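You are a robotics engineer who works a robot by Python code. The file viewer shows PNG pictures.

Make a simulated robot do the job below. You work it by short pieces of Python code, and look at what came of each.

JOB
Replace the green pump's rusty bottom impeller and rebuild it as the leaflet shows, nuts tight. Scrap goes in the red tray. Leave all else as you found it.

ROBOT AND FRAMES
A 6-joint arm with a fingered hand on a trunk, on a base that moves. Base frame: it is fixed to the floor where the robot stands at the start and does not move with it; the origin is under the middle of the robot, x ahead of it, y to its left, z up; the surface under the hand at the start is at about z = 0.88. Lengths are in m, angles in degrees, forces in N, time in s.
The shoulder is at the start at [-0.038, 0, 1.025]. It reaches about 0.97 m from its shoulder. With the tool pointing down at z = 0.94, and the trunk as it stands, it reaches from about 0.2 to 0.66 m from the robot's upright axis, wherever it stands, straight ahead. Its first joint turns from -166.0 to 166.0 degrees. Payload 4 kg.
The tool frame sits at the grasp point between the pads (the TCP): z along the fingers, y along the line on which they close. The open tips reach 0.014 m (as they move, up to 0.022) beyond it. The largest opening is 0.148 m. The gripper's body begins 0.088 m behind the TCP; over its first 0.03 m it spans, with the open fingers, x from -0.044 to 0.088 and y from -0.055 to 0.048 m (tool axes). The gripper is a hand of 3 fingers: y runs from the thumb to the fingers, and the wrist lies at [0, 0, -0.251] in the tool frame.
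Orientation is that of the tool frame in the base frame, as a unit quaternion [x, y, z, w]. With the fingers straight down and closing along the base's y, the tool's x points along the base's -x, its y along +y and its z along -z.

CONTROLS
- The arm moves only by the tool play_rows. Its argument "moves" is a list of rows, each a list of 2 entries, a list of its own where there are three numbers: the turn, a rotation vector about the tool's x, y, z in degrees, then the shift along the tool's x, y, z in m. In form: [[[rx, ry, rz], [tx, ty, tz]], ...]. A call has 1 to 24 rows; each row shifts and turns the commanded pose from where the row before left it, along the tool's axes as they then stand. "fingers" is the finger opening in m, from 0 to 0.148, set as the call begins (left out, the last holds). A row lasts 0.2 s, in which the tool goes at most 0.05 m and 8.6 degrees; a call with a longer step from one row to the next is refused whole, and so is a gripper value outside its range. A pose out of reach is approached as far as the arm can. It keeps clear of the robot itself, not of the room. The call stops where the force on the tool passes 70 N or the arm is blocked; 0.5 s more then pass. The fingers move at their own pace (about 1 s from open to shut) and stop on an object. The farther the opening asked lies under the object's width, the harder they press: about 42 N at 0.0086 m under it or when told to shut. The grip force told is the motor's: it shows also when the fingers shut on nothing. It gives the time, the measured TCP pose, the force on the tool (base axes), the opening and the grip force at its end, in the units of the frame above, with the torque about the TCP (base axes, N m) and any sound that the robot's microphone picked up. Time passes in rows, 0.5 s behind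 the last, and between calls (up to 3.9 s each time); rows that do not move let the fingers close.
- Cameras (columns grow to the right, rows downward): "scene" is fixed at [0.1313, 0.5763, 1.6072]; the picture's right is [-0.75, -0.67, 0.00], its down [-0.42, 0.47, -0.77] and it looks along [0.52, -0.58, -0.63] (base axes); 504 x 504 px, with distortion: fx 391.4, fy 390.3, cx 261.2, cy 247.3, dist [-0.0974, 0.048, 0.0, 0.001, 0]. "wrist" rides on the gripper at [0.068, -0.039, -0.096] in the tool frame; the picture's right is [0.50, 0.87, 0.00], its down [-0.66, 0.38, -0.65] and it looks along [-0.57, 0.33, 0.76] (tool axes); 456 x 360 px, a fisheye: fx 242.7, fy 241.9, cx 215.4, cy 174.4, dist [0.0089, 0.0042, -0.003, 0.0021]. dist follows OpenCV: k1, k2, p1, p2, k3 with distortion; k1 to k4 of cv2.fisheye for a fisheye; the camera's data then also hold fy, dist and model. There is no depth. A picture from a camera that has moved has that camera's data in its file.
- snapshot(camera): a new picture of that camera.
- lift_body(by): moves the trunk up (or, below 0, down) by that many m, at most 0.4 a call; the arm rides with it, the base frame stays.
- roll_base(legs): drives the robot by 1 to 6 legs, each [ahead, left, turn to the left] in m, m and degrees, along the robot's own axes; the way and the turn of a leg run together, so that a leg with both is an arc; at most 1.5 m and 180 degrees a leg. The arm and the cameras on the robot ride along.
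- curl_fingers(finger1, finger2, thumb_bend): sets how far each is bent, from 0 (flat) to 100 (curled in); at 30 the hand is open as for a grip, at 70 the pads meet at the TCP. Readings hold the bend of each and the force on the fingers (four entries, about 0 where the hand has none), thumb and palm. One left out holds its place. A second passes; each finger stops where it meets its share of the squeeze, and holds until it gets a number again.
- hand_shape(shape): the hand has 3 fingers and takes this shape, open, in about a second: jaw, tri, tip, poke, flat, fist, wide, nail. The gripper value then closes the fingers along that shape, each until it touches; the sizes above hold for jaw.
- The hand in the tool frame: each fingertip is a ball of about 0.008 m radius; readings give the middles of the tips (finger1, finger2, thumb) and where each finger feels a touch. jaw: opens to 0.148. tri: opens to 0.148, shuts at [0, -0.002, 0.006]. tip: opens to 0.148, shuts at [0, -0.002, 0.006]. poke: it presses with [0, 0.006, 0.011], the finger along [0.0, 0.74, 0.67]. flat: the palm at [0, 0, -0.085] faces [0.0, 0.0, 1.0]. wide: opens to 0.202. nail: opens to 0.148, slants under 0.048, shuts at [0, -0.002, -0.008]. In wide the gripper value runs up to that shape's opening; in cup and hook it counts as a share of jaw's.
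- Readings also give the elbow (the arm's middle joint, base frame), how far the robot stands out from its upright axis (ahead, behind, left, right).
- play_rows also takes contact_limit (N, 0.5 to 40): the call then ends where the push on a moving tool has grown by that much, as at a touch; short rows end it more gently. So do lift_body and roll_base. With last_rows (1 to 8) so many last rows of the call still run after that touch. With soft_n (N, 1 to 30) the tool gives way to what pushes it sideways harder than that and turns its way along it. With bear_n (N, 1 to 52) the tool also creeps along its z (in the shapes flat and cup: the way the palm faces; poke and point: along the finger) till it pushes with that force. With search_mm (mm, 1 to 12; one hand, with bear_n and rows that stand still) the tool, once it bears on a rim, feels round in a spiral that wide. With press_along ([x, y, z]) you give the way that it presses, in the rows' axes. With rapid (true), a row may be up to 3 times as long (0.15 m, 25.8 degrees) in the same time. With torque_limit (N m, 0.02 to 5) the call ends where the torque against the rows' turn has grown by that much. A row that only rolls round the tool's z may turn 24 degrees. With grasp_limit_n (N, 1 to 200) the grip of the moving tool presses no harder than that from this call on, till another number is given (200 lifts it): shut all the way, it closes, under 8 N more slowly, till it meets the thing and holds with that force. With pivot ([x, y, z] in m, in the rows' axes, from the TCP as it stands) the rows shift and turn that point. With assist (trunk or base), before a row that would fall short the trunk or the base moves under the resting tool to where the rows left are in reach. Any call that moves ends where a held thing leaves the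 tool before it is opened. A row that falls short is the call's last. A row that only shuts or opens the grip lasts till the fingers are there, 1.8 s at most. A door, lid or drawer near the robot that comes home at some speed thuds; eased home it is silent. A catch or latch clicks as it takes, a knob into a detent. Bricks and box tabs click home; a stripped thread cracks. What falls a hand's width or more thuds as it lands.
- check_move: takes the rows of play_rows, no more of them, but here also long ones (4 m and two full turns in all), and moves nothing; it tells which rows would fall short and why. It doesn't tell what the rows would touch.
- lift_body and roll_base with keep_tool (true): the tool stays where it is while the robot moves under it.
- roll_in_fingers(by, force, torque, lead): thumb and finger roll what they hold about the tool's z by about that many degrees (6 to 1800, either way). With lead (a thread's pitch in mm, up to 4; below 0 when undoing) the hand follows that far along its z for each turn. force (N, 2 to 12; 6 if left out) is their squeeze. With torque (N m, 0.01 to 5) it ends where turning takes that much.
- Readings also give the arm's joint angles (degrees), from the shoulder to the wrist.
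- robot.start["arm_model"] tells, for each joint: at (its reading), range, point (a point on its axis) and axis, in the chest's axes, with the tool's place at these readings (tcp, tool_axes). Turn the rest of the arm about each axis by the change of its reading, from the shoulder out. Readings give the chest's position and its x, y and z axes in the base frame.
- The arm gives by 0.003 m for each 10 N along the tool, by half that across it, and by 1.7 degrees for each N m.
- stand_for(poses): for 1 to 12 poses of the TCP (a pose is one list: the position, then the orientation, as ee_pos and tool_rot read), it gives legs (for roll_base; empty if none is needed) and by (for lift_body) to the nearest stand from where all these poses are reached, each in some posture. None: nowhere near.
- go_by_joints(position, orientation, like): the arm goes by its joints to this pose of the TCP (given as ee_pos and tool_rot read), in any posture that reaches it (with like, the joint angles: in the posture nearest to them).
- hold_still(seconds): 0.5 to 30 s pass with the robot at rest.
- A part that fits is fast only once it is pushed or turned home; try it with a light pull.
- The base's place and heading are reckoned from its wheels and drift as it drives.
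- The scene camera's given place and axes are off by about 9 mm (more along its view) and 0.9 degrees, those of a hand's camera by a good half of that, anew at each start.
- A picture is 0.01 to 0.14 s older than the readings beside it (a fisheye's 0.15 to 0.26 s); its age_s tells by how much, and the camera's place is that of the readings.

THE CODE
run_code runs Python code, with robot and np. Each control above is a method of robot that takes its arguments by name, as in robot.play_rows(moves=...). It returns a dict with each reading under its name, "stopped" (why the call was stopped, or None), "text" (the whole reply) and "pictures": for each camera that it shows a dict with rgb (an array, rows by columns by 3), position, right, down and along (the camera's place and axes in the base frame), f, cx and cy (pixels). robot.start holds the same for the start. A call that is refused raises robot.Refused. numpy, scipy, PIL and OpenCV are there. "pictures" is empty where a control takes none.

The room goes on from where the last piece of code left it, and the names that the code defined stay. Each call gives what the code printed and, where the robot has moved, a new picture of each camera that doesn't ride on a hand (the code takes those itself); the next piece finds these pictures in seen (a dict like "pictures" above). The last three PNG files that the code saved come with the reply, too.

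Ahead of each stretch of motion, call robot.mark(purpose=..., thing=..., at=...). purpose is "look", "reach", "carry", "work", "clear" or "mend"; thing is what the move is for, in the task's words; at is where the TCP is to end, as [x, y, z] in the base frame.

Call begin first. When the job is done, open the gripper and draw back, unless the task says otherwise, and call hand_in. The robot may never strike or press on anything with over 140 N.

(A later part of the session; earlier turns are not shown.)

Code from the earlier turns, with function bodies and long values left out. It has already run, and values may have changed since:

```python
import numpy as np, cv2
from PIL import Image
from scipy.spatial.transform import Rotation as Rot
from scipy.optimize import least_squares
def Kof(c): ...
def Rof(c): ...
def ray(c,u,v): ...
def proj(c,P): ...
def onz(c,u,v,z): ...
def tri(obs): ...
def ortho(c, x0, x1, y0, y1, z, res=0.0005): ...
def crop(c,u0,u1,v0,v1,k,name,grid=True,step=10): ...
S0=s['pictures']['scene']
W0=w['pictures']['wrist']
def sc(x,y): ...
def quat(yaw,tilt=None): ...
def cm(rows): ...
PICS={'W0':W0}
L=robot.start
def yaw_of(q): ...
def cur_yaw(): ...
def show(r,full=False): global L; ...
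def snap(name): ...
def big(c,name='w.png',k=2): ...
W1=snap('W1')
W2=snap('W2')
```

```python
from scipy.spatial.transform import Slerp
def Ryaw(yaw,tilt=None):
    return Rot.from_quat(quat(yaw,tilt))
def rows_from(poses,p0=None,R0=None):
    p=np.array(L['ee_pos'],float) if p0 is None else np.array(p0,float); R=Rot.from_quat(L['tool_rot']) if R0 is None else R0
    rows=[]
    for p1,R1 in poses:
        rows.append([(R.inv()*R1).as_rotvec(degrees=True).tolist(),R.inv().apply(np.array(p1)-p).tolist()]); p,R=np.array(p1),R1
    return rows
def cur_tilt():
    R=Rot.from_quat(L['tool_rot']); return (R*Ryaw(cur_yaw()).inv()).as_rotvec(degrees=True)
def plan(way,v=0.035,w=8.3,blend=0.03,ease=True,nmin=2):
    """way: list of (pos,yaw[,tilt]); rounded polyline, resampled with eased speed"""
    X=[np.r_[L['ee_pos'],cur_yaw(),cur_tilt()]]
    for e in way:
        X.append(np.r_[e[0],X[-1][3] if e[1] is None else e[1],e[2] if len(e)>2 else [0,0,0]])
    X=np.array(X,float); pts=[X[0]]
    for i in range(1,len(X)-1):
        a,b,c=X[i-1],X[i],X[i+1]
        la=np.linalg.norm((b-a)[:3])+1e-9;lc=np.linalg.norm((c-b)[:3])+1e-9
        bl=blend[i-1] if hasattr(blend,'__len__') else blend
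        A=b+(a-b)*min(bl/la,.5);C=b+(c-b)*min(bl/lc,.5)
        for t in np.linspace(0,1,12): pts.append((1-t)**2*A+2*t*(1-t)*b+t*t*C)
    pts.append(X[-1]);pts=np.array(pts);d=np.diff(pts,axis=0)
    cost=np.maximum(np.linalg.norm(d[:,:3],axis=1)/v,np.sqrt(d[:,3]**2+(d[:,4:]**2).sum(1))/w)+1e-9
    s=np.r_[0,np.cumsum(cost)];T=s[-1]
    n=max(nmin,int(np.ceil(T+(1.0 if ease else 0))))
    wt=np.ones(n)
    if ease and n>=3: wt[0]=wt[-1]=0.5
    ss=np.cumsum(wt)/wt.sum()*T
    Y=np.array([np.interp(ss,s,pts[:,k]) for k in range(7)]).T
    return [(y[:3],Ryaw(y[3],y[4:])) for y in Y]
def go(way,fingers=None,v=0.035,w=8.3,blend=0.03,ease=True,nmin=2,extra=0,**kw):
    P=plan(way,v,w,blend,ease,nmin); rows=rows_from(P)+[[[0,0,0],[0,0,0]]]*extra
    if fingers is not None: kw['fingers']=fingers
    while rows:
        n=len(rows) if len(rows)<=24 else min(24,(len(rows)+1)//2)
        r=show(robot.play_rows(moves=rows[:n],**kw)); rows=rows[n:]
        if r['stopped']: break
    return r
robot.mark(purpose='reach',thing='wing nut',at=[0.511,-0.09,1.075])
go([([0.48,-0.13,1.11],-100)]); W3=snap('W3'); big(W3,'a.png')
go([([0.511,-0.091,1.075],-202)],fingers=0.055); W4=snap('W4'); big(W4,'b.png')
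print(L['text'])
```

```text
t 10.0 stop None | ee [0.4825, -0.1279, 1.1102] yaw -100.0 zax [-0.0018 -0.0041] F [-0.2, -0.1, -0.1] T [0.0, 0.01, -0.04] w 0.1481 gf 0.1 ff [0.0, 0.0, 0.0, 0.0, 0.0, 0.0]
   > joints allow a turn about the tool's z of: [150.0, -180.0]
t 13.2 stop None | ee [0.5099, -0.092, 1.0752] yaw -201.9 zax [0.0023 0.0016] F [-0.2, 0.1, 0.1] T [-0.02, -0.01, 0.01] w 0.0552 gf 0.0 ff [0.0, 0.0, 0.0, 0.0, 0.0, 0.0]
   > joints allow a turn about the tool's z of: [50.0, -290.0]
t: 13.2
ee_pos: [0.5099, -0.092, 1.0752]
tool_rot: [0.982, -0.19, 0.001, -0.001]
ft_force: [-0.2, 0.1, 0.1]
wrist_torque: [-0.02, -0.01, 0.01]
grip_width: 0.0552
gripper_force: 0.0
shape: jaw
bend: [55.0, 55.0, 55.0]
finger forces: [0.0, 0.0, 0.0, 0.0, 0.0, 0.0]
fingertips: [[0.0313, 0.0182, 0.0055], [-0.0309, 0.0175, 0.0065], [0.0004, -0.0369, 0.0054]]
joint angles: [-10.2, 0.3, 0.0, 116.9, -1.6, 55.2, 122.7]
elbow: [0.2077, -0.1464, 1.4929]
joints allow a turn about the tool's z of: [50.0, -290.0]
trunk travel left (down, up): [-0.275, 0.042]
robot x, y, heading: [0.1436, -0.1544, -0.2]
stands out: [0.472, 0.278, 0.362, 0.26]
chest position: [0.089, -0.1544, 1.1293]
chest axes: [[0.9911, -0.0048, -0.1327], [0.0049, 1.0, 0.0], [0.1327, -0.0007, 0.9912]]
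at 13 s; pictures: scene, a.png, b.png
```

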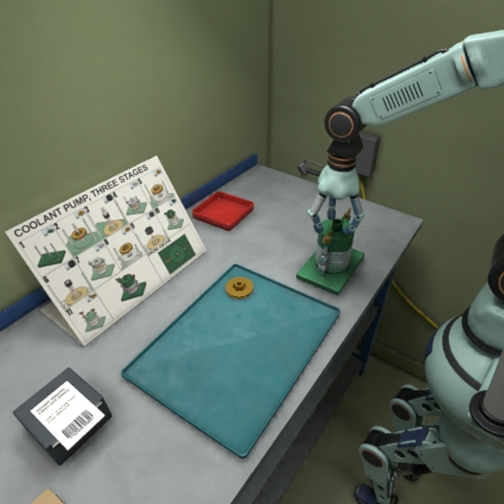

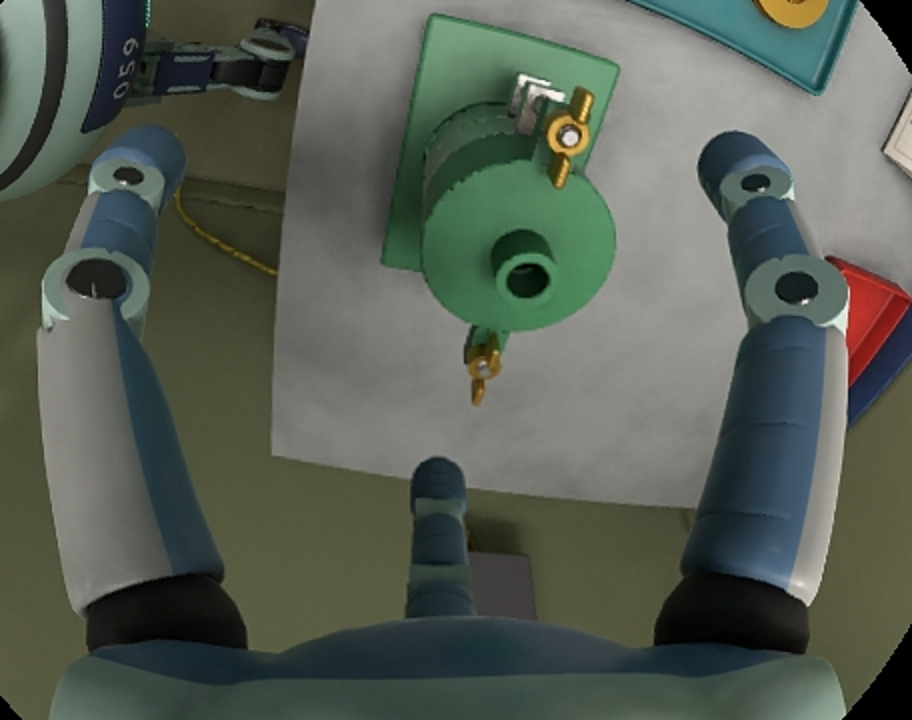

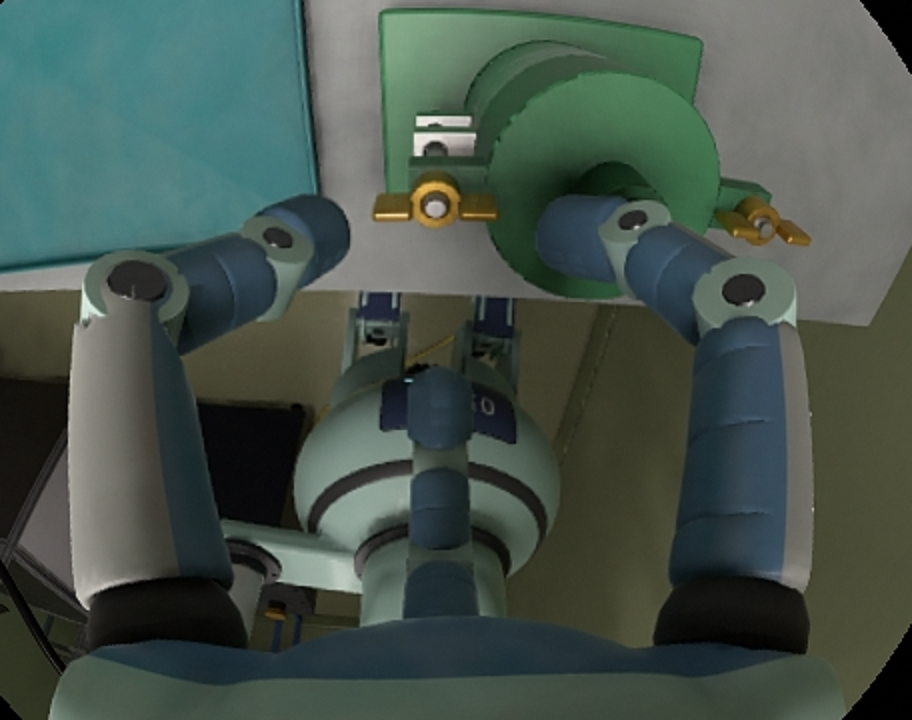

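```python
for n,c in PICS.items():
    R=Rot.from_quat(c['q']); print(n,R.inv().apply(c['position']-c['ee']),R.inv().apply(c['along']),R.inv().apply(c['right']))
crop(W2,110,300,40,230,6,'a.png')
crop(W3,170,330,0,210,6,'b.png')
crop(W4,175,415,0,160,6,'c.png')
```

```text
W0 [ 0.0671 -0.0403 -0.0967] [-0.5661  0.327   0.7567] [0.5006 0.8657 0.0005]
W1 [ 0.0678 -0.0399 -0.0956] [-0.5662  0.3275  0.7565] [ 0.4999  0.8661 -0.0007]
W2 [ 0.0661 -0.038  -0.0963] [-0.5668  0.3254  0.7569] [ 0.4977  0.8674 -0.0002]
W3 [ 0.0674 -0.039  -0.0973] [-0.566   0.3279  0.7564] [ 0.5002  0.8659 -0.0011]
W4 [ 0.0672 -0.0388 -0.0957] [-0.5658  0.3263  0.7571] [ 0.4984  0.8669 -0.0011]
at 13 s; pictures: a.png, b.png, c.png
```

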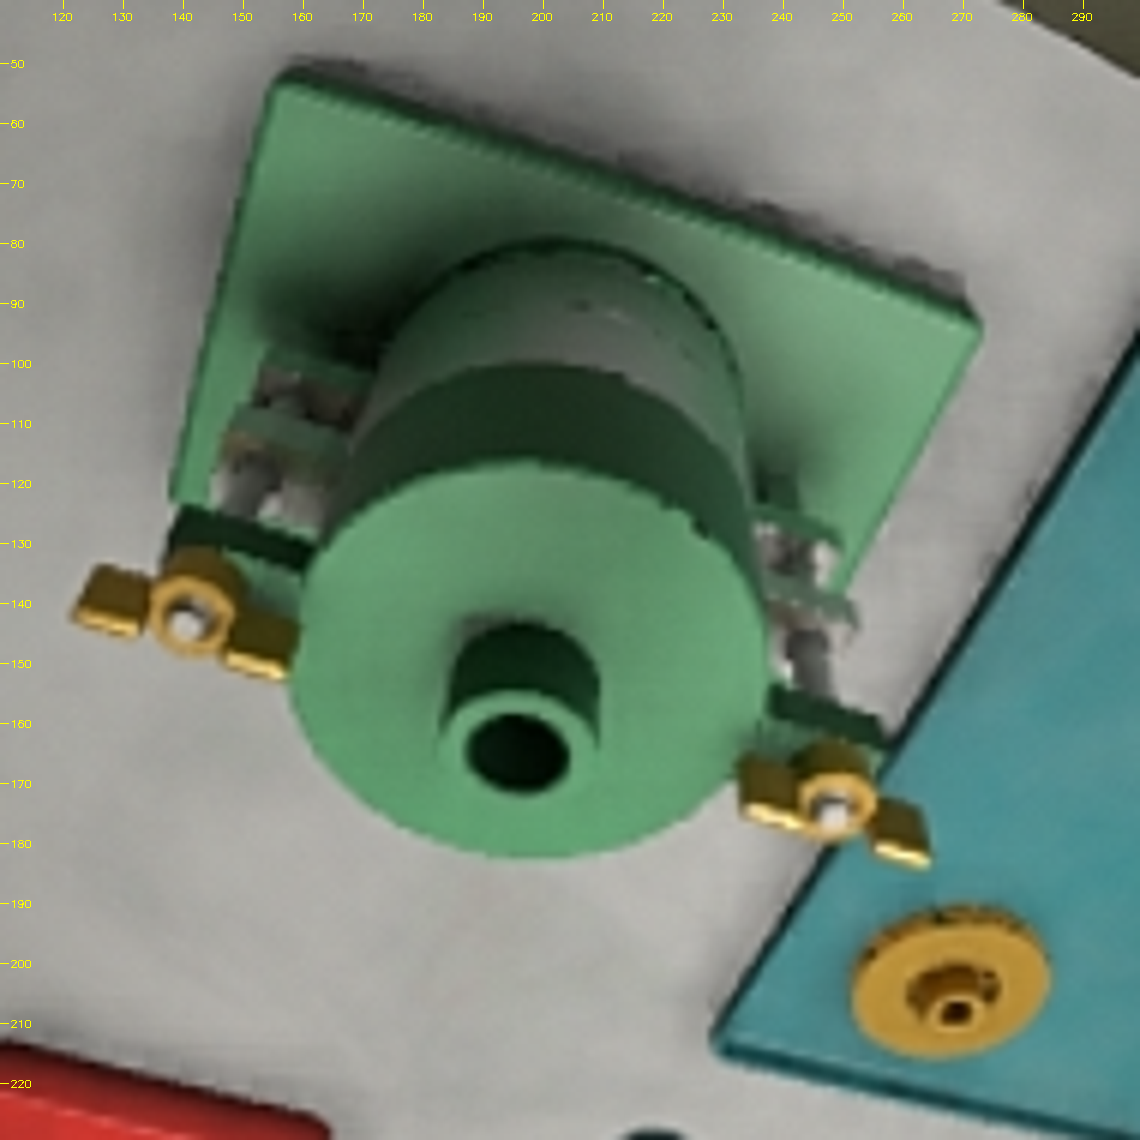

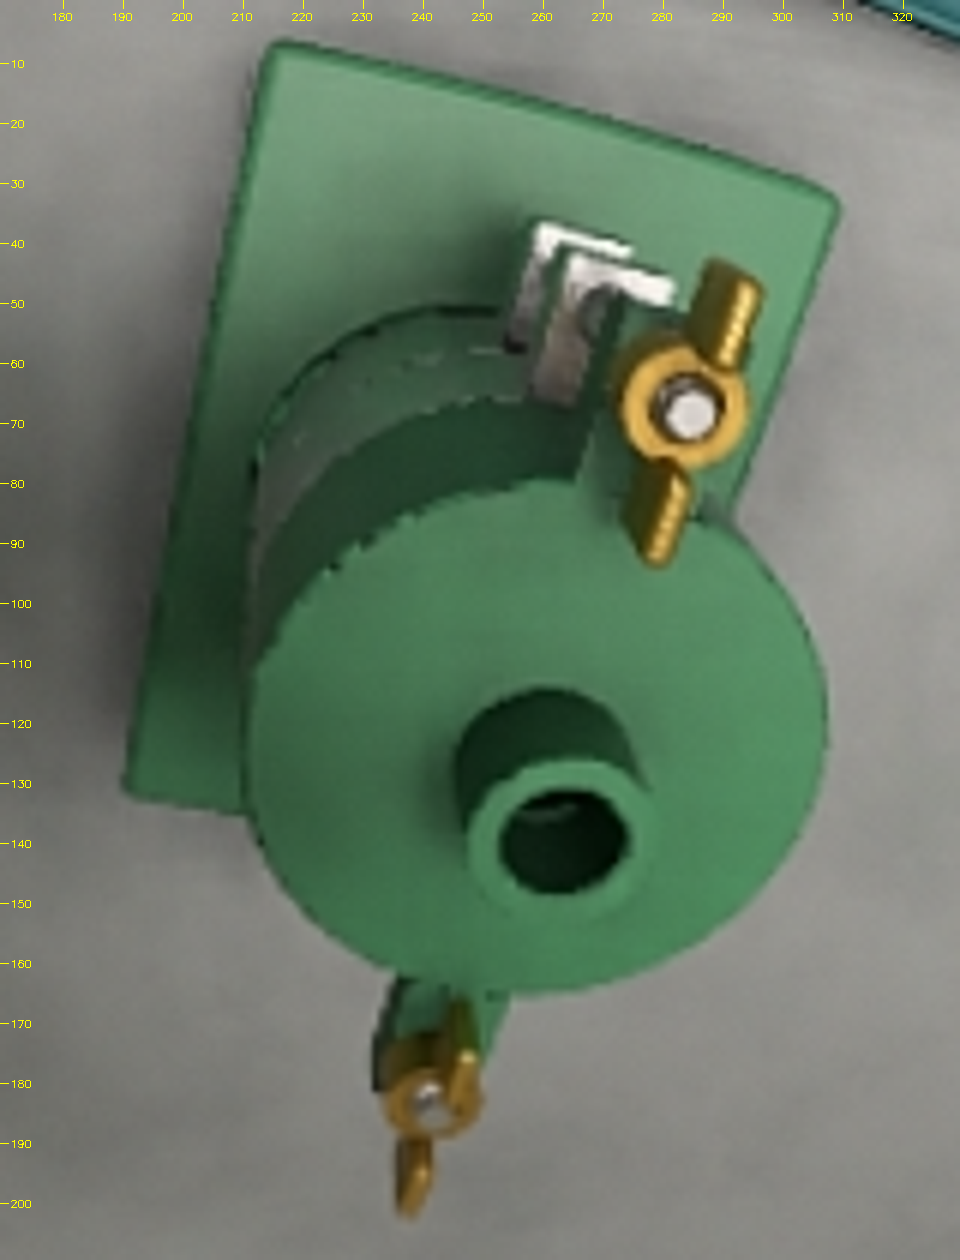

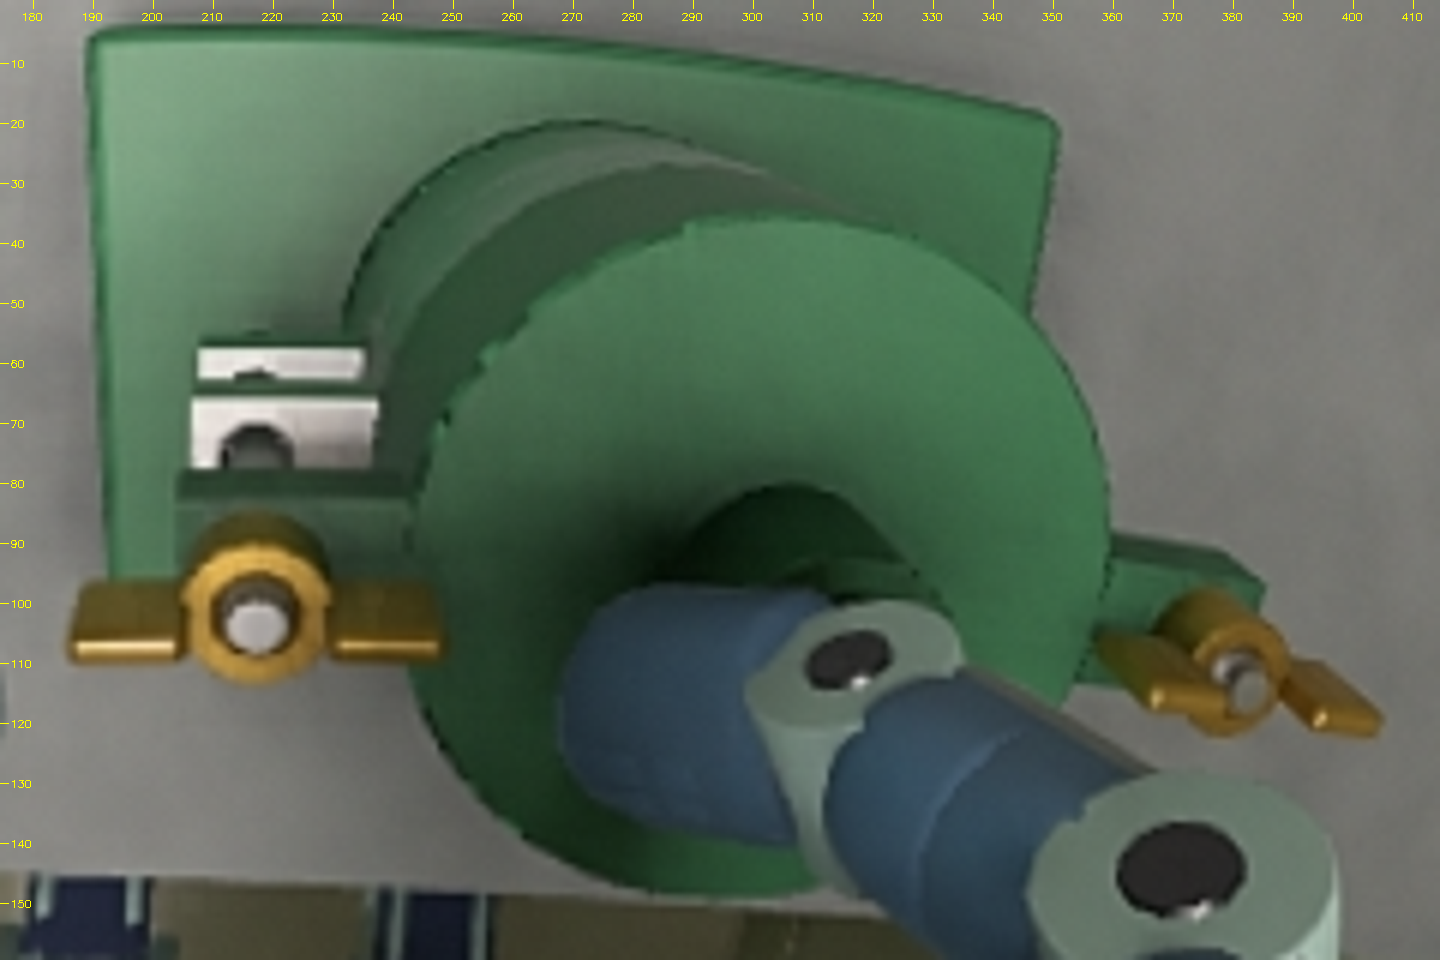

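```python
def px(u0,v0,k,d): return {n:(u0+x/k-.5,v0+y/k-.5) for n,(x,y) in d.items()}
OBS={'W2':px(110,40,6,dict(A=(187,622),B=(833,812),boss=(518,753),cnm=(272,88),cnp=(984,328),cfm=(168,498),wAo=(72,617),wAi=(287,672),wBi=(742,803),wBo=(930,863))),
'W3':px(170,0,6,dict(B=(690,413),A=(432,1108),boss=(564,841),cnp=(268,44),cfp=(842,200),cnm=(122,793),wBo=(750,282),wBi=(657,565),wAi=(469,1052),wAo=(408,1217))),
'W4':px(175,0,6,dict(B=(256,624),A=(1248,692),cfp=(88,36),cfm=(1060,122),wBo=(70,648),wBi=(440,648),wAi=(1150,700),wAo=(1383,722))),
'W0':px(70,50,5,dict(A=(168,828),B=(901,1003),boss=(541,983),cnm=(287,124),cnp=(1073,385),cfm=(218,555)))}
CAMT=np.mean([Rot.from_quat(c['q']).inv().apply(c['position']-c['ee']) for c in PICS.values()],axis=0)
CAMR=Rot.from_matrix([Rot.from_quat(c['q']).inv().as_matrix()@Rof(c) for c in PICS.values()]).mean()
def corr(c,x,mode='cam'):
    if mode=='cam': R=Rot.from_matrix(Rof(c));p=np.array(c['position'])
    else: R=Rot.from_quat(c['q'])*CAMR;p=c['ee']+Rot.from_quat(c['q']).apply(CAMT)
    Rt=R*CAMR.inv()
    p2=p+Rt.apply(x[:3]);M=(R*Rot.from_rotvec(x[3:6])).as_matrix()
    d=dict(c);d.update(position=p2,right=M[:,0],down=M[:,1],along=M[:,2]);return d
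names=sorted({n for o in OBS.values() for n in o})
P0=np.array([tri([(PICS[k],*o[n]) for k,o in OBS.items() if n in o])[0] for n in names])
def res(x,mode):
    P=x[9:].reshape(-1,3);r=[]
    for k,o in OBS.items():
        c=corr(PICS[k],x[:6],mode)
        for n,uv in o.items():
            p=P[names.index(n)]
            if k in('W0','W1'): p=Rot.from_euler('z',x[8]).apply(p-[.52,-.15,0])+[.52+x[6],-.15+x[7],0]
            r+=list((proj(c,p)[0]-uv)*(1 if n in('A','B','boss') else .5)/.3)
    return np.r_[r,x[:3]/.004,x[3:6]/.008]
for mode in('ee','cam'):
    f=least_squares(res,np.r_[np.zeros(9),P0.ravel()],args=(mode,),x_scale=.001)
    sd=np.sqrt(np.diag(np.linalg.inv(f.jac.T@f.jac)))
    print(mode,'cost',f.cost,'mount',f.x[:3],np.degrees(f.x[3:6]),'sd',sd[:3],np.degrees(sd[3:6]),'drift',f.x[6:8],np.degrees(f.x[8]))
    for i,n in enumerate(names): print(' ',n,f.x[9:].reshape(-1,3)[i],sd[9:].reshape(-1,3)[i])
MX=f.x[:6].copy()
```

```text
ee cost 22.989543400329314 mount [-0.0021 -0.0035  0.0002] [-1.1761  0.1948 -0.4978] sd [0.0006 0.0005 0.004 ] [0.15   0.1463 0.2074] drift [-0.0018 -0.0001] -0.34694735758841544
  A [ 0.5379 -0.2122  1.0268] [0.0004 0.0004 0.0041]
  B [ 0.5188 -0.0876  1.026 ] [0.0003 0.0002 0.0041]
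  boss [ 0.5298 -0.1498  1.035 ] [0.0003 0.0003 0.0041]
  cfm [ 0.6009 -0.2284  0.9009] [0.0011 0.0008 0.0045]
  cfp [ 0.5728 -0.0511  0.9026] [0.0007 0.0008 0.0051]
  cnm [ 0.4825 -0.2483  0.9026] [0.0008 0.0009 0.0048]
  cnp [ 0.4535 -0.0704  0.8973] [0.0007 0.0007 0.0046]
  wAi [ 0.535  -0.1928  1.033 ] [0.0004 0.0005 0.0041]
  wAo [ 0.5422 -0.2318  1.0335] [0.0006 0.0007 0.0041]
  wBi [ 0.522  -0.1069  1.0321] [0.0003 0.0003 0.0041]
  wBo [ 0.5158 -0.068   1.032 ] [0.0004 0.0004 0.0041]
cam cost 17.35644616780517 mount [-0.0031 -0.0036  0.0003] [-0.8729  0.2879 -0.5078] sd [0.0006 0.0005 0.004 ] [0.1504 0.1481 0.21  ] drift [-0.0023 -0.0017] -0.11639616971688738
  A [ 0.5381 -0.2117  1.0267] [0.0004 0.0004 0.0041]
  B [ 0.5192 -0.0875  1.0257] [0.0003 0.0002 0.0041]
  boss [ 0.53   -0.1496  1.035 ] [0.0003 0.0003 0.0041]
  cfm [ 0.6016 -0.2285  0.8999] [0.0011 0.0008 0.0045]
  cfp [ 0.5736 -0.0506  0.9006] [0.0007 0.0008 0.0051]
  cnm [ 0.483  -0.2481  0.9015] [0.0008 0.0009 0.0048]
  cnp [ 0.4537 -0.0698  0.8965] [0.0007 0.0007 0.0046]
  wAi [ 0.5353 -0.1924  1.0329] [0.0004 0.0005 0.0041]
  wAo [ 0.5424 -0.2312  1.0334] [0.0006 0.0007 0.0041]
  wBi [ 0.5224 -0.1067  1.0319] [0.0003 0.0003 0.0041]
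  wBo [ 0.5161 -0.068   1.0317] [0.0004 0.0004 0.0041]
at 13 s; pictures: none, as the robot has not moved
```

```python
def circ(cn,r,z=None,n=72):
    a=np.linspace(0,2*np.pi,n); return np.c_[cn[0]+r*np.cos(a),cn[1]+r*np.sin(a),np.full(n,cn[2] if z is None else z)]
def ball(c,P,r):
    d=P-c['position'];D=np.linalg.norm(d);d=d/D;e1=np.cross(d,[0,0,1.]);e1/=np.linalg.norm(e1);e2=np.cross(d,e1)
    a=np.linspace(0,2*np.pi,48); return P+r/np.sqrt(1-(r/D)**2)*(np.outer(np.cos(a),e1)+np.outer(np.sin(a),e2))
def over(c,curves,box,k,name,col=(255,0,0)):
    u0,u1,v0,v1=box;o=crop(c,u0,u1,v0,v1,k,None)
    for C in curves:
        uv=(proj(c,C)-[u0,v0]+.5)*k
        if len(uv)==1: cv2.drawMarker(o,tuple(np.round(uv[0]).astype(int).tolist()),col,0,9,1)
        else:
            for q in uv: cv2.circle(o,tuple(np.round(q).astype(int).tolist()),1,col,-1)
    if name: Image.fromarray(o).save(name)
    return o
def toolpose(c):
    R=Rot.from_matrix(Rof(c))*CAMR.inv(); return np.array(c['position'])-R.apply(CAMT),R
for n,fn in(('W4','a.png'),('W3','b.png')):
    c=corr(PICS[n],MX);p,R=toolpose(PICS[n])
    over(c,[ball(c,p+R.apply(t),.008) for t in PICS[n]['tips']],(30,410,50,270),4,fn)
```

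```text
at 13 s; pictures: a.png, b.png
```

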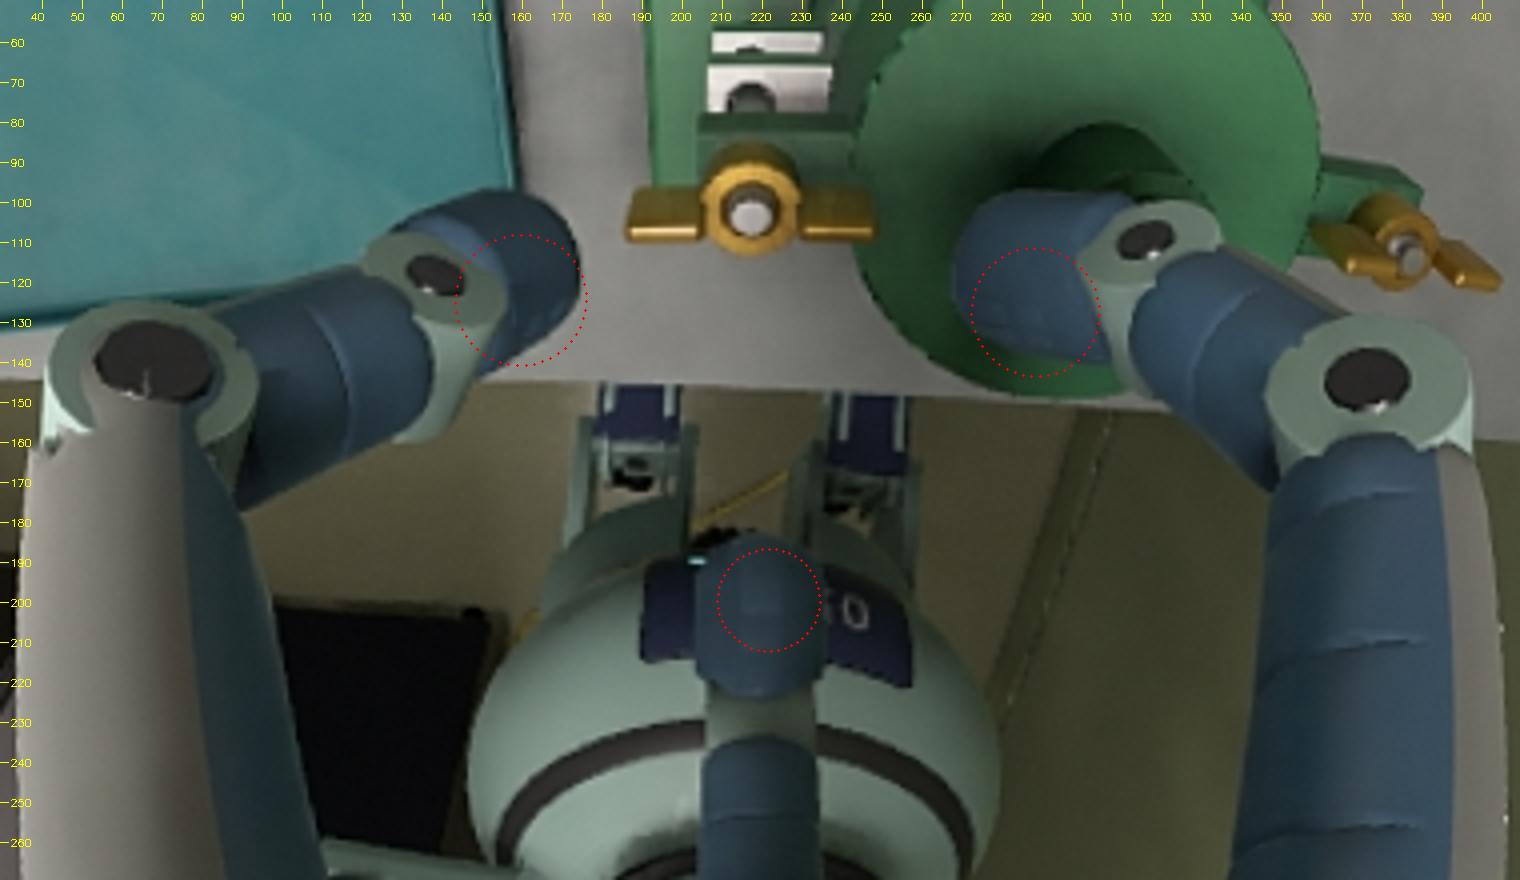

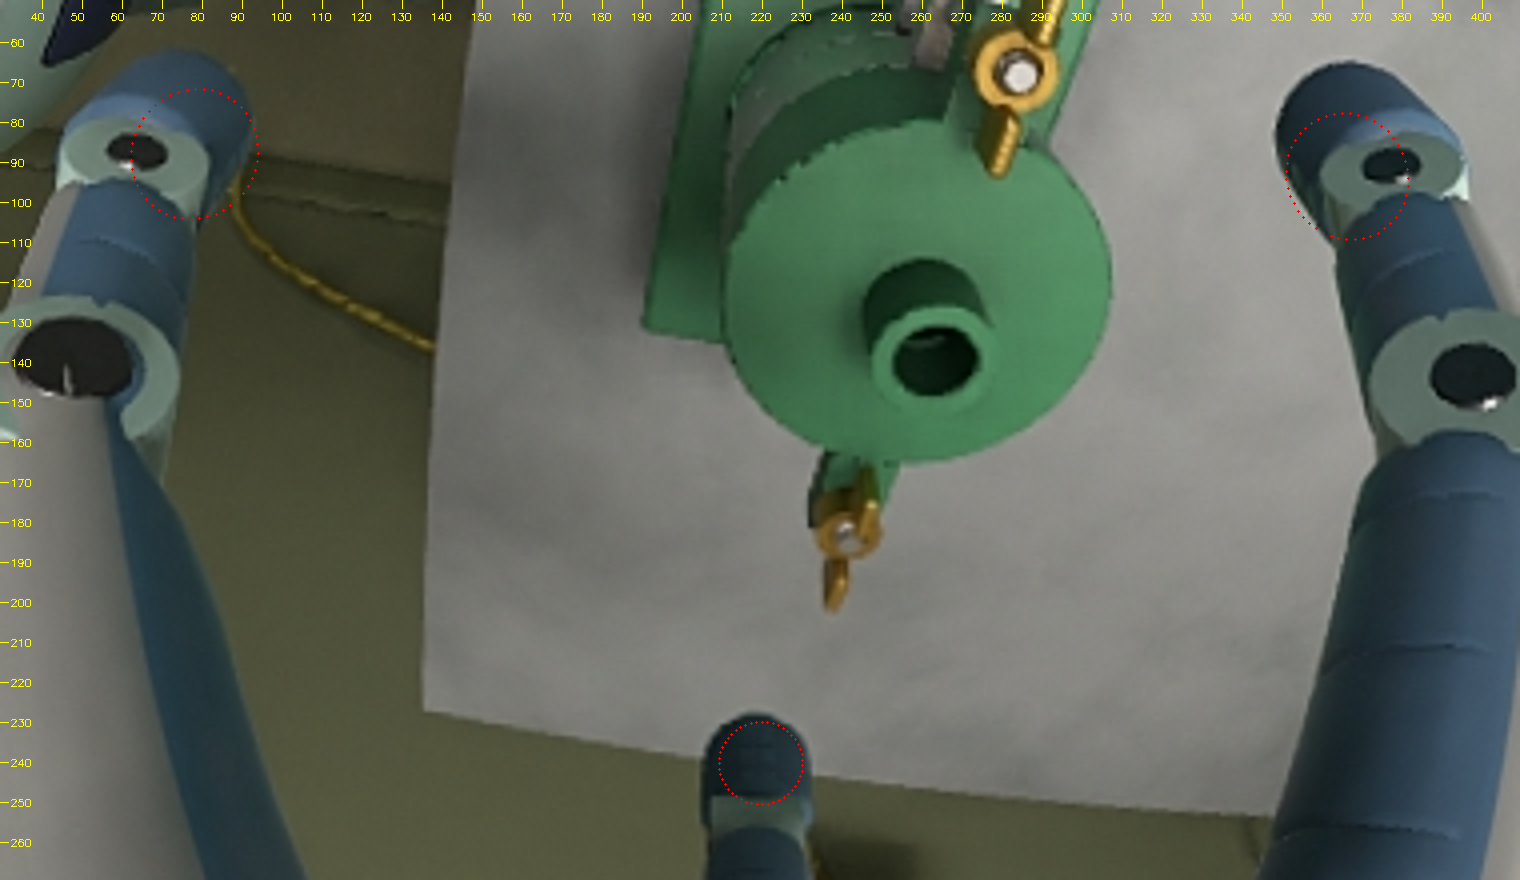

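```python
from scipy.ndimage import map_coordinates, gaussian_filter
def edges(c,C,C2,rng=4,thr=6):
    """C: 3D points on curve, C2: same points moved along the tangent. returns edge px, normals, strength"""
    if 'sm' not in c: c['sm']=gaussian_filter(c['rgb'].astype(float),(.6,.6,0))
    uv=proj(c,C);t=proj(c,C2)-uv;t/=np.linalg.norm(t,axis=1)[:,None]+1e-12;n=np.c_[t[:,1],-t[:,0]]
    ss=np.arange(-rng,rng+.01,.25);Q=uv[:,None]+ss[None,:,None]*n[:,None]
    prof=np.stack([map_coordinates(c['sm'][...,k],[Q[...,1],Q[...,0]],order=3,mode='nearest') for k in range(3)],-1)
    g=np.linalg.norm(np.gradient(prof,.25,axis=1),axis=-1);i=g.argmax(1);st=g.max(1)
    ok=(st>thr)&(i>0)&(i<len(ss)-1)&(uv[:,0]>2)&(uv[:,1]>2)&(uv[:,0]<c['rgb'].shape[1]-3)&(uv[:,1]<c['rgb'].shape[0]-3)
    return uv+ss[i][:,None]*n,n,ok
def arc(x,a): return np.c_[x[0]+x[3]*np.cos(a),x[1]+x[3]*np.sin(a),np.full(len(a),x[2])]
def fitcirc(cams,x0,fix=(),rngs=(5,3,2,1.5),n=90,thr=6,arcs=None,verbose=True):
    x=np.array(x0,float);free=[i for i in range(4) if i not in fix]
    for rg in rngs:
        D=[]
        for j,c in enumerate(cams):
            a=np.linspace(0,2*np.pi,n,endpoint=False) if arcs is None or arcs[j] is None else np.concatenate([np.radians(np.linspace(a0,a1,max(3,int(n*(a1-a0)/360)))) for a0,a1 in arcs[j]])
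            e,nn,ok=edges(c,arc(x,a),arc(x,a+1e-3),rg,thr);D.append((c,a[ok],e[ok],nn[ok]))
        def f(y):
            z=x.copy();z[free]=y
            return np.concatenate([((proj(c,arc(z,a))-e)*nn).sum(1) for c,a,e,nn in D if len(a)])
        s=least_squares(f,x[free],loss='cauchy',f_scale=.4,x_scale=.001);x[free]=s.x
    if verbose: print('circle',x,'n',len(s.fun),'med res %.2f'%np.median(abs(s.fun)))
    return x
CW=[corr(PICS[k],MX) for k in('W2','W3','W4')]
cov=fitcirc(CW,[0.5287,-0.1496,1.014,0.044],rngs=(7,5,3,2))
bh=fitcirc(CW[:2],[0.5297,-0.1496,1.035,0.009])
hubB=fitcirc(CW,[0.5192,-0.0875,1.0235,0.008],rngs=(2,1.5))
hubA=fitcirc(CW,[0.538,-0.2117,1.0235,0.008],rngs=(2,1.5))
cur=[circ(x,x[3]) for x in(cov,bh,hubA,hubB)]+[circ(bh,.0135),circ(cov,cov[3],cov[2]-.045)]
over(CW[1],cur,(170,330,0,210),5,'a.png');over(CW[2],cur,(175,415,0,160),5,'b.png');over(CW[0],cur,(110,300,40,230),5,'c.png');
```

```text
circle [ 0.5294 -0.1496  1.0141  0.0461] n 240 med res 0.38
circle [ 0.5298 -0.1496  1.0351  0.0092] n 180 med res 0.01
circle [ 0.5192 -0.0875  1.0238  0.0083] n 239 med res 0.22
circle [ 0.5387 -0.2111  1.025   0.0086] n 236 med res 0.32
at 13 s; pictures: a.png, b.png, c.png
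```

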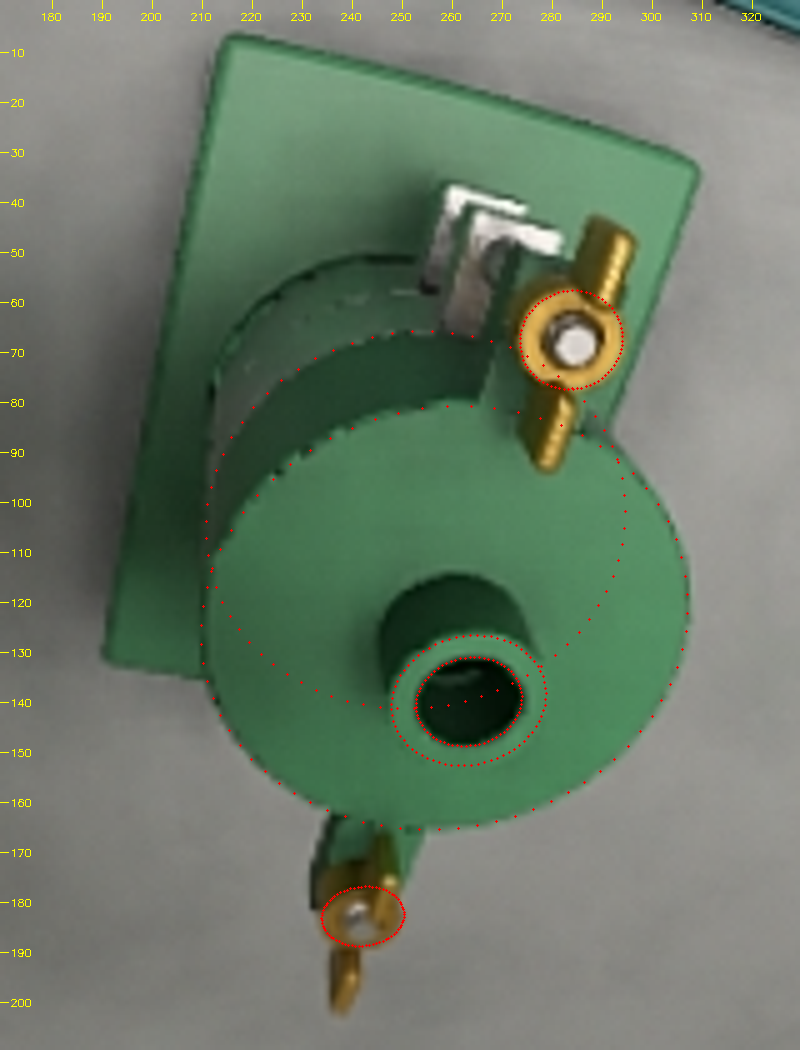

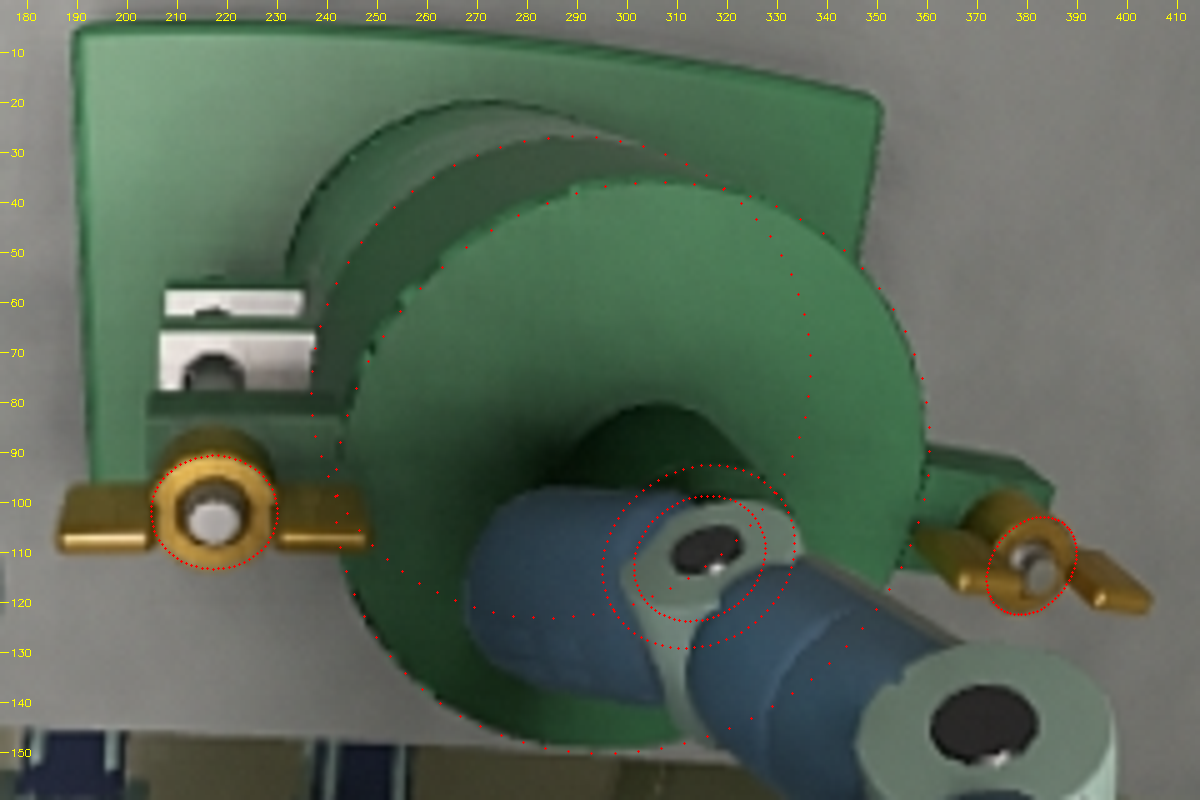

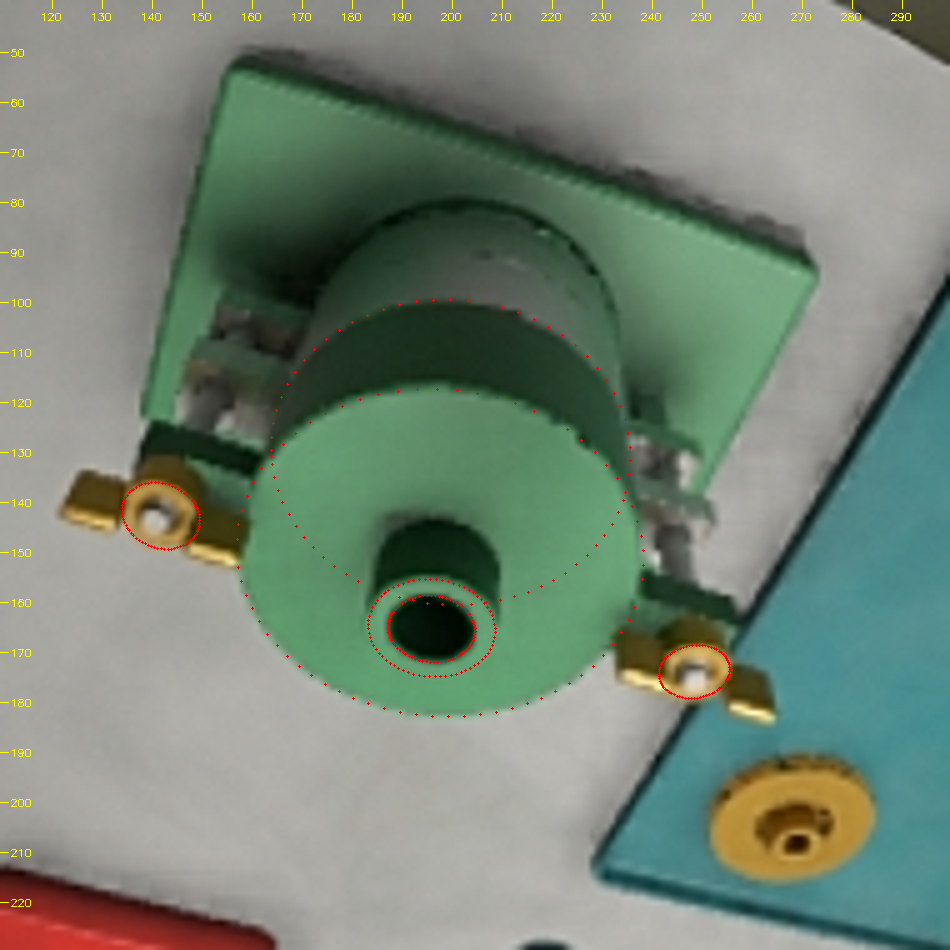

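```python
SB=np.array([0.5192,-0.0875]);SA=np.array([0.5381,-0.2117])
robot.mark(purpose='reach',thing='left wing nut',at=[*SB,1.030])
go([([*SB,1.058],-200.8),([*SB,1.040],-200.8)],fingers=0.036,v=0.012,blend=0.01)
c=snap('W5');
r=go([([*SB,1.026],-200.8)],v=0.002,ease=False,contact_limit=2.5)
print(r['text'])
c=snap('W6');big(c,'a.png',3)
```

```text
t 14.6 stop None | ee [0.5179, -0.0878, 1.0394] yaw -201.0 zax [0.0023 0.0016] F [0.6, 0.0, 0.2] T [-0.03, -0.01, -0.03] w 0.0357 gf 0.1 ff [0.0, 0.1, 0.1, 0.0, 0.1, 0.1]
   > joints allow a turn about the tool's z of: [50.0, -290.0]
t 16.4 stop stopped in row 7: the force on the tool changed by as much as was asked; the commanded pose now lies on the row's line, as far along as the tool got | ee [0.5194, -0.0859, 1.0329] yaw -201.0 zax [0.0023 0.0016] F [-0.6, -0.3, 1.5] T [-0.04, -0.02, -0.04] w 0.036 gf 0.0 ff [1.5, 0.0, 0.0, 0.0, 0.0, 0.0]
   > touch: [[0.0198, 0.0152, 0.0151], -, -]
   > joints allow a turn about the tool's z of: [50.0, -290.0]
   > stopped in row 7: the force on the tool changed by as much as was asked; the commanded pose now lies on the row's line, as far along as the tool got
t: 16.4
ee_pos: [0.5194, -0.0859, 1.0329]
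tool_rot: [0.983, -0.182, 0.001, -0.001]
ft_force: [-0.6, -0.3, 1.5]
wrist_torque: [-0.04, -0.02, -0.04]
grip_width: 0.036
gripper_force: 0.0
shape: jaw
bend: [61.0, 61.0, 60.0]
finger forces: [1.5, 0.0, 0.0, 0.0, 0.0, 0.0]
fingertips: [[0.022, 0.0126, 0.0056], [-0.0227, 0.0128, 0.006], [0.0005, -0.0258, 0.0054]]
touch: [[0.0198, 0.0152, 0.0151], -, -]
joint angles: [-10.6, 5.3, 0.0, 118.2, -1.9, 48.9, 122.5]
elbow: [0.2395, -0.1397, 1.4798]
joints allow a turn about the tool's z of: [50.0, -290.0]
trunk travel left (down, up): [-0.275, 0.042]
robot x, y, heading: [0.1436, -0.1544, -0.2]
stands out: [0.482, 0.278, 0.362, 0.26]
chest position: [0.089, -0.1544, 1.1293]
chest axes: [[0.9911, -0.0048, -0.1327], [0.0048, 1.0, 0.0], [0.1327, -0.0006, 0.9912]]
stopped in row 7: the force on the tool changed by as much as was asked; the commanded pose now lies on the row's line, as far along as the tool got
at 16 s; pictures: scene, a.png
```

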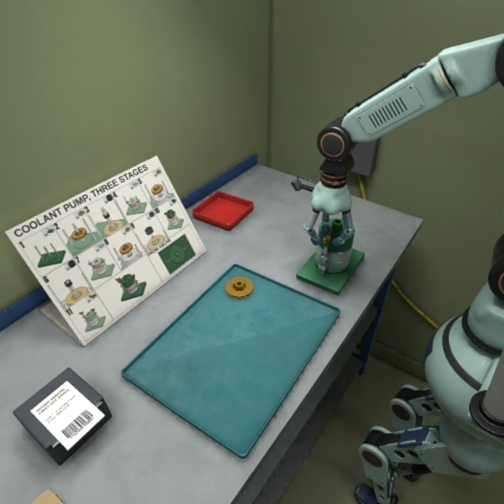

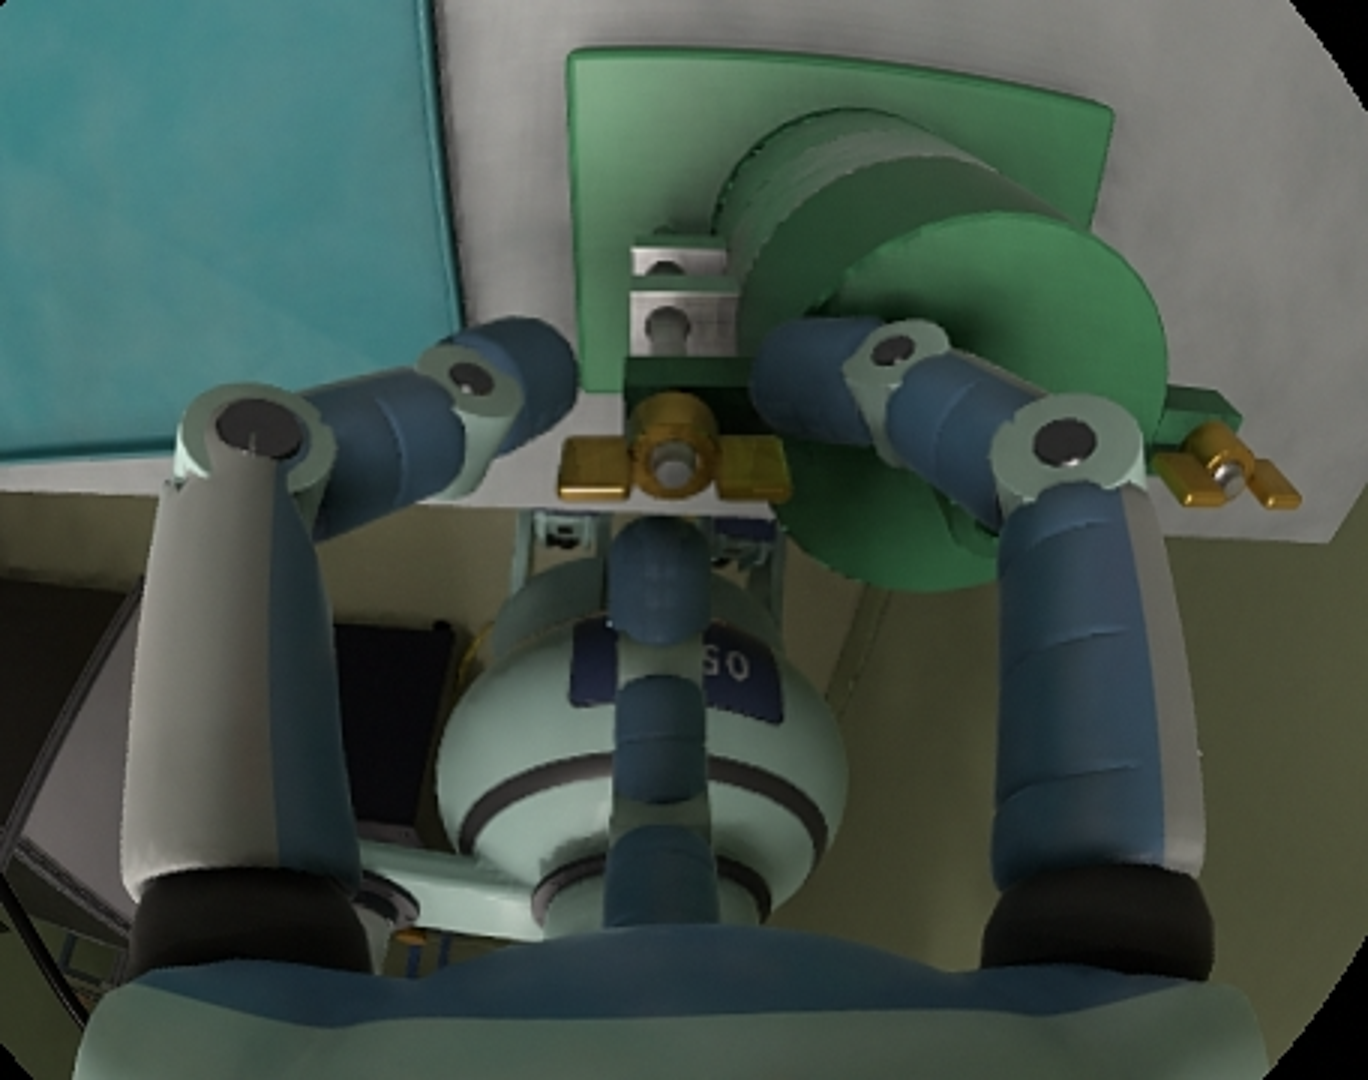

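```python
MX[2]=-0.0037
def C(n): return corr(PICS[n],MX)
for n in('W2','W3','W4','W5','W6'):
    p,R=toolpose(PICS[n]); 
    x=fitcirc([C(n)],[0.5294,-0.1496,1.0181,0.0461],fix=(2,3),rngs=(4,3,2),verbose=False)
    print(n,'ee',PICS[n]['ee'],'cam-derived',p,'cover',x[:2],'-> true TCP by picture',p[:2]-(x[:2]-[0.5294,-0.1496]),R.as_rotvec(degrees=True))
for i in range(3):
    c=robot.snapshot(camera='wrist')['pictures']['wrist'];print(c['position'],c['along'])
```

```text
W2 ee [ 0.4408 -0.1721  1.1369] cam-derived [ 0.4419 -0.171   1.1369] cover [ 0.5294 -0.1498] -> true TCP by picture [ 0.4419 -0.1709] [  0.5385 179.8872  -0.0356]
W3 ee [ 0.4825 -0.1279  1.1102] cam-derived [ 0.4828 -0.1277  1.1112] cover [ 0.5298 -0.1495] -> true TCP by picture [ 0.4824 -0.1278] [137.6945 115.6998  -0.3292]
W4 ee [ 0.5099 -0.092   1.0752] cam-derived [ 0.5099 -0.0924  1.0745] cover [ 0.5291 -0.1494] -> true TCP by picture [ 0.5102 -0.0926] [-176.6105   34.2702   -0.2601]
W5 ee [ 0.5179 -0.0878  1.0394] cam-derived [ 0.5199 -0.0884  1.0404] cover [ 0.5318 -0.1481] -> true TCP by picture [ 0.5175 -0.0899] [-176.8747   32.8132   -0.1498]
W6 ee [ 0.5194 -0.0859  1.0329] cam-derived [ 0.5211 -0.088   1.0322] cover [ 0.5318 -0.1487] -> true TCP by picture [ 0.5187 -0.0888] [-176.8207   32.8735   -0.1883]
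[ 0.5976 -0.0757  1.1287] [-0.6439 -0.0998 -0.7586]
[ 0.5976 -0.0757  1.1287] [-0.6439 -0.0998 -0.7586]
[ 0.5976 -0.0757  1.1287] [-0.6439 -0.0998 -0.7586]
at 16 s; pictures: none, as the robot has not moved
```

```python
ZC=1.018
for n in('W4','W5','W6'):
    c=C(n);p,R=toolpose(PICS[n])
    x=fitcirc([c],[*(p[:2]+(SB-PICS[n]['ee'][:2])),1.030,0.0032],fix=(2,),rngs=(4,2,1.5),verbose=False)
    print(n,x,'rel to TCP',x[:3]-p)
c=C('W6');p,R=toolpose(PICS['W6'])
cur=[circ(x,x[3]),circ(x,.0083,1.028),np.array([p+R.apply([0,0,z]) for z in np.linspace(-.02,.06,30)])]
over(c,cur,(170,280,90,200),10,'a.png');
```

```text
W4 [ 0.5188 -0.0876  1.03    0.003 ] rel to TCP [ 0.0089  0.0047 -0.0445]
W5 [ 0.5194 -0.0876  1.03    0.003 ] rel to TCP [-0.0005  0.0008 -0.0104]
W6 [ 0.519  -0.0884  1.03    0.0031] rel to TCP [-0.0021 -0.0005 -0.0022]
at 16 s; pictures: a.png
```

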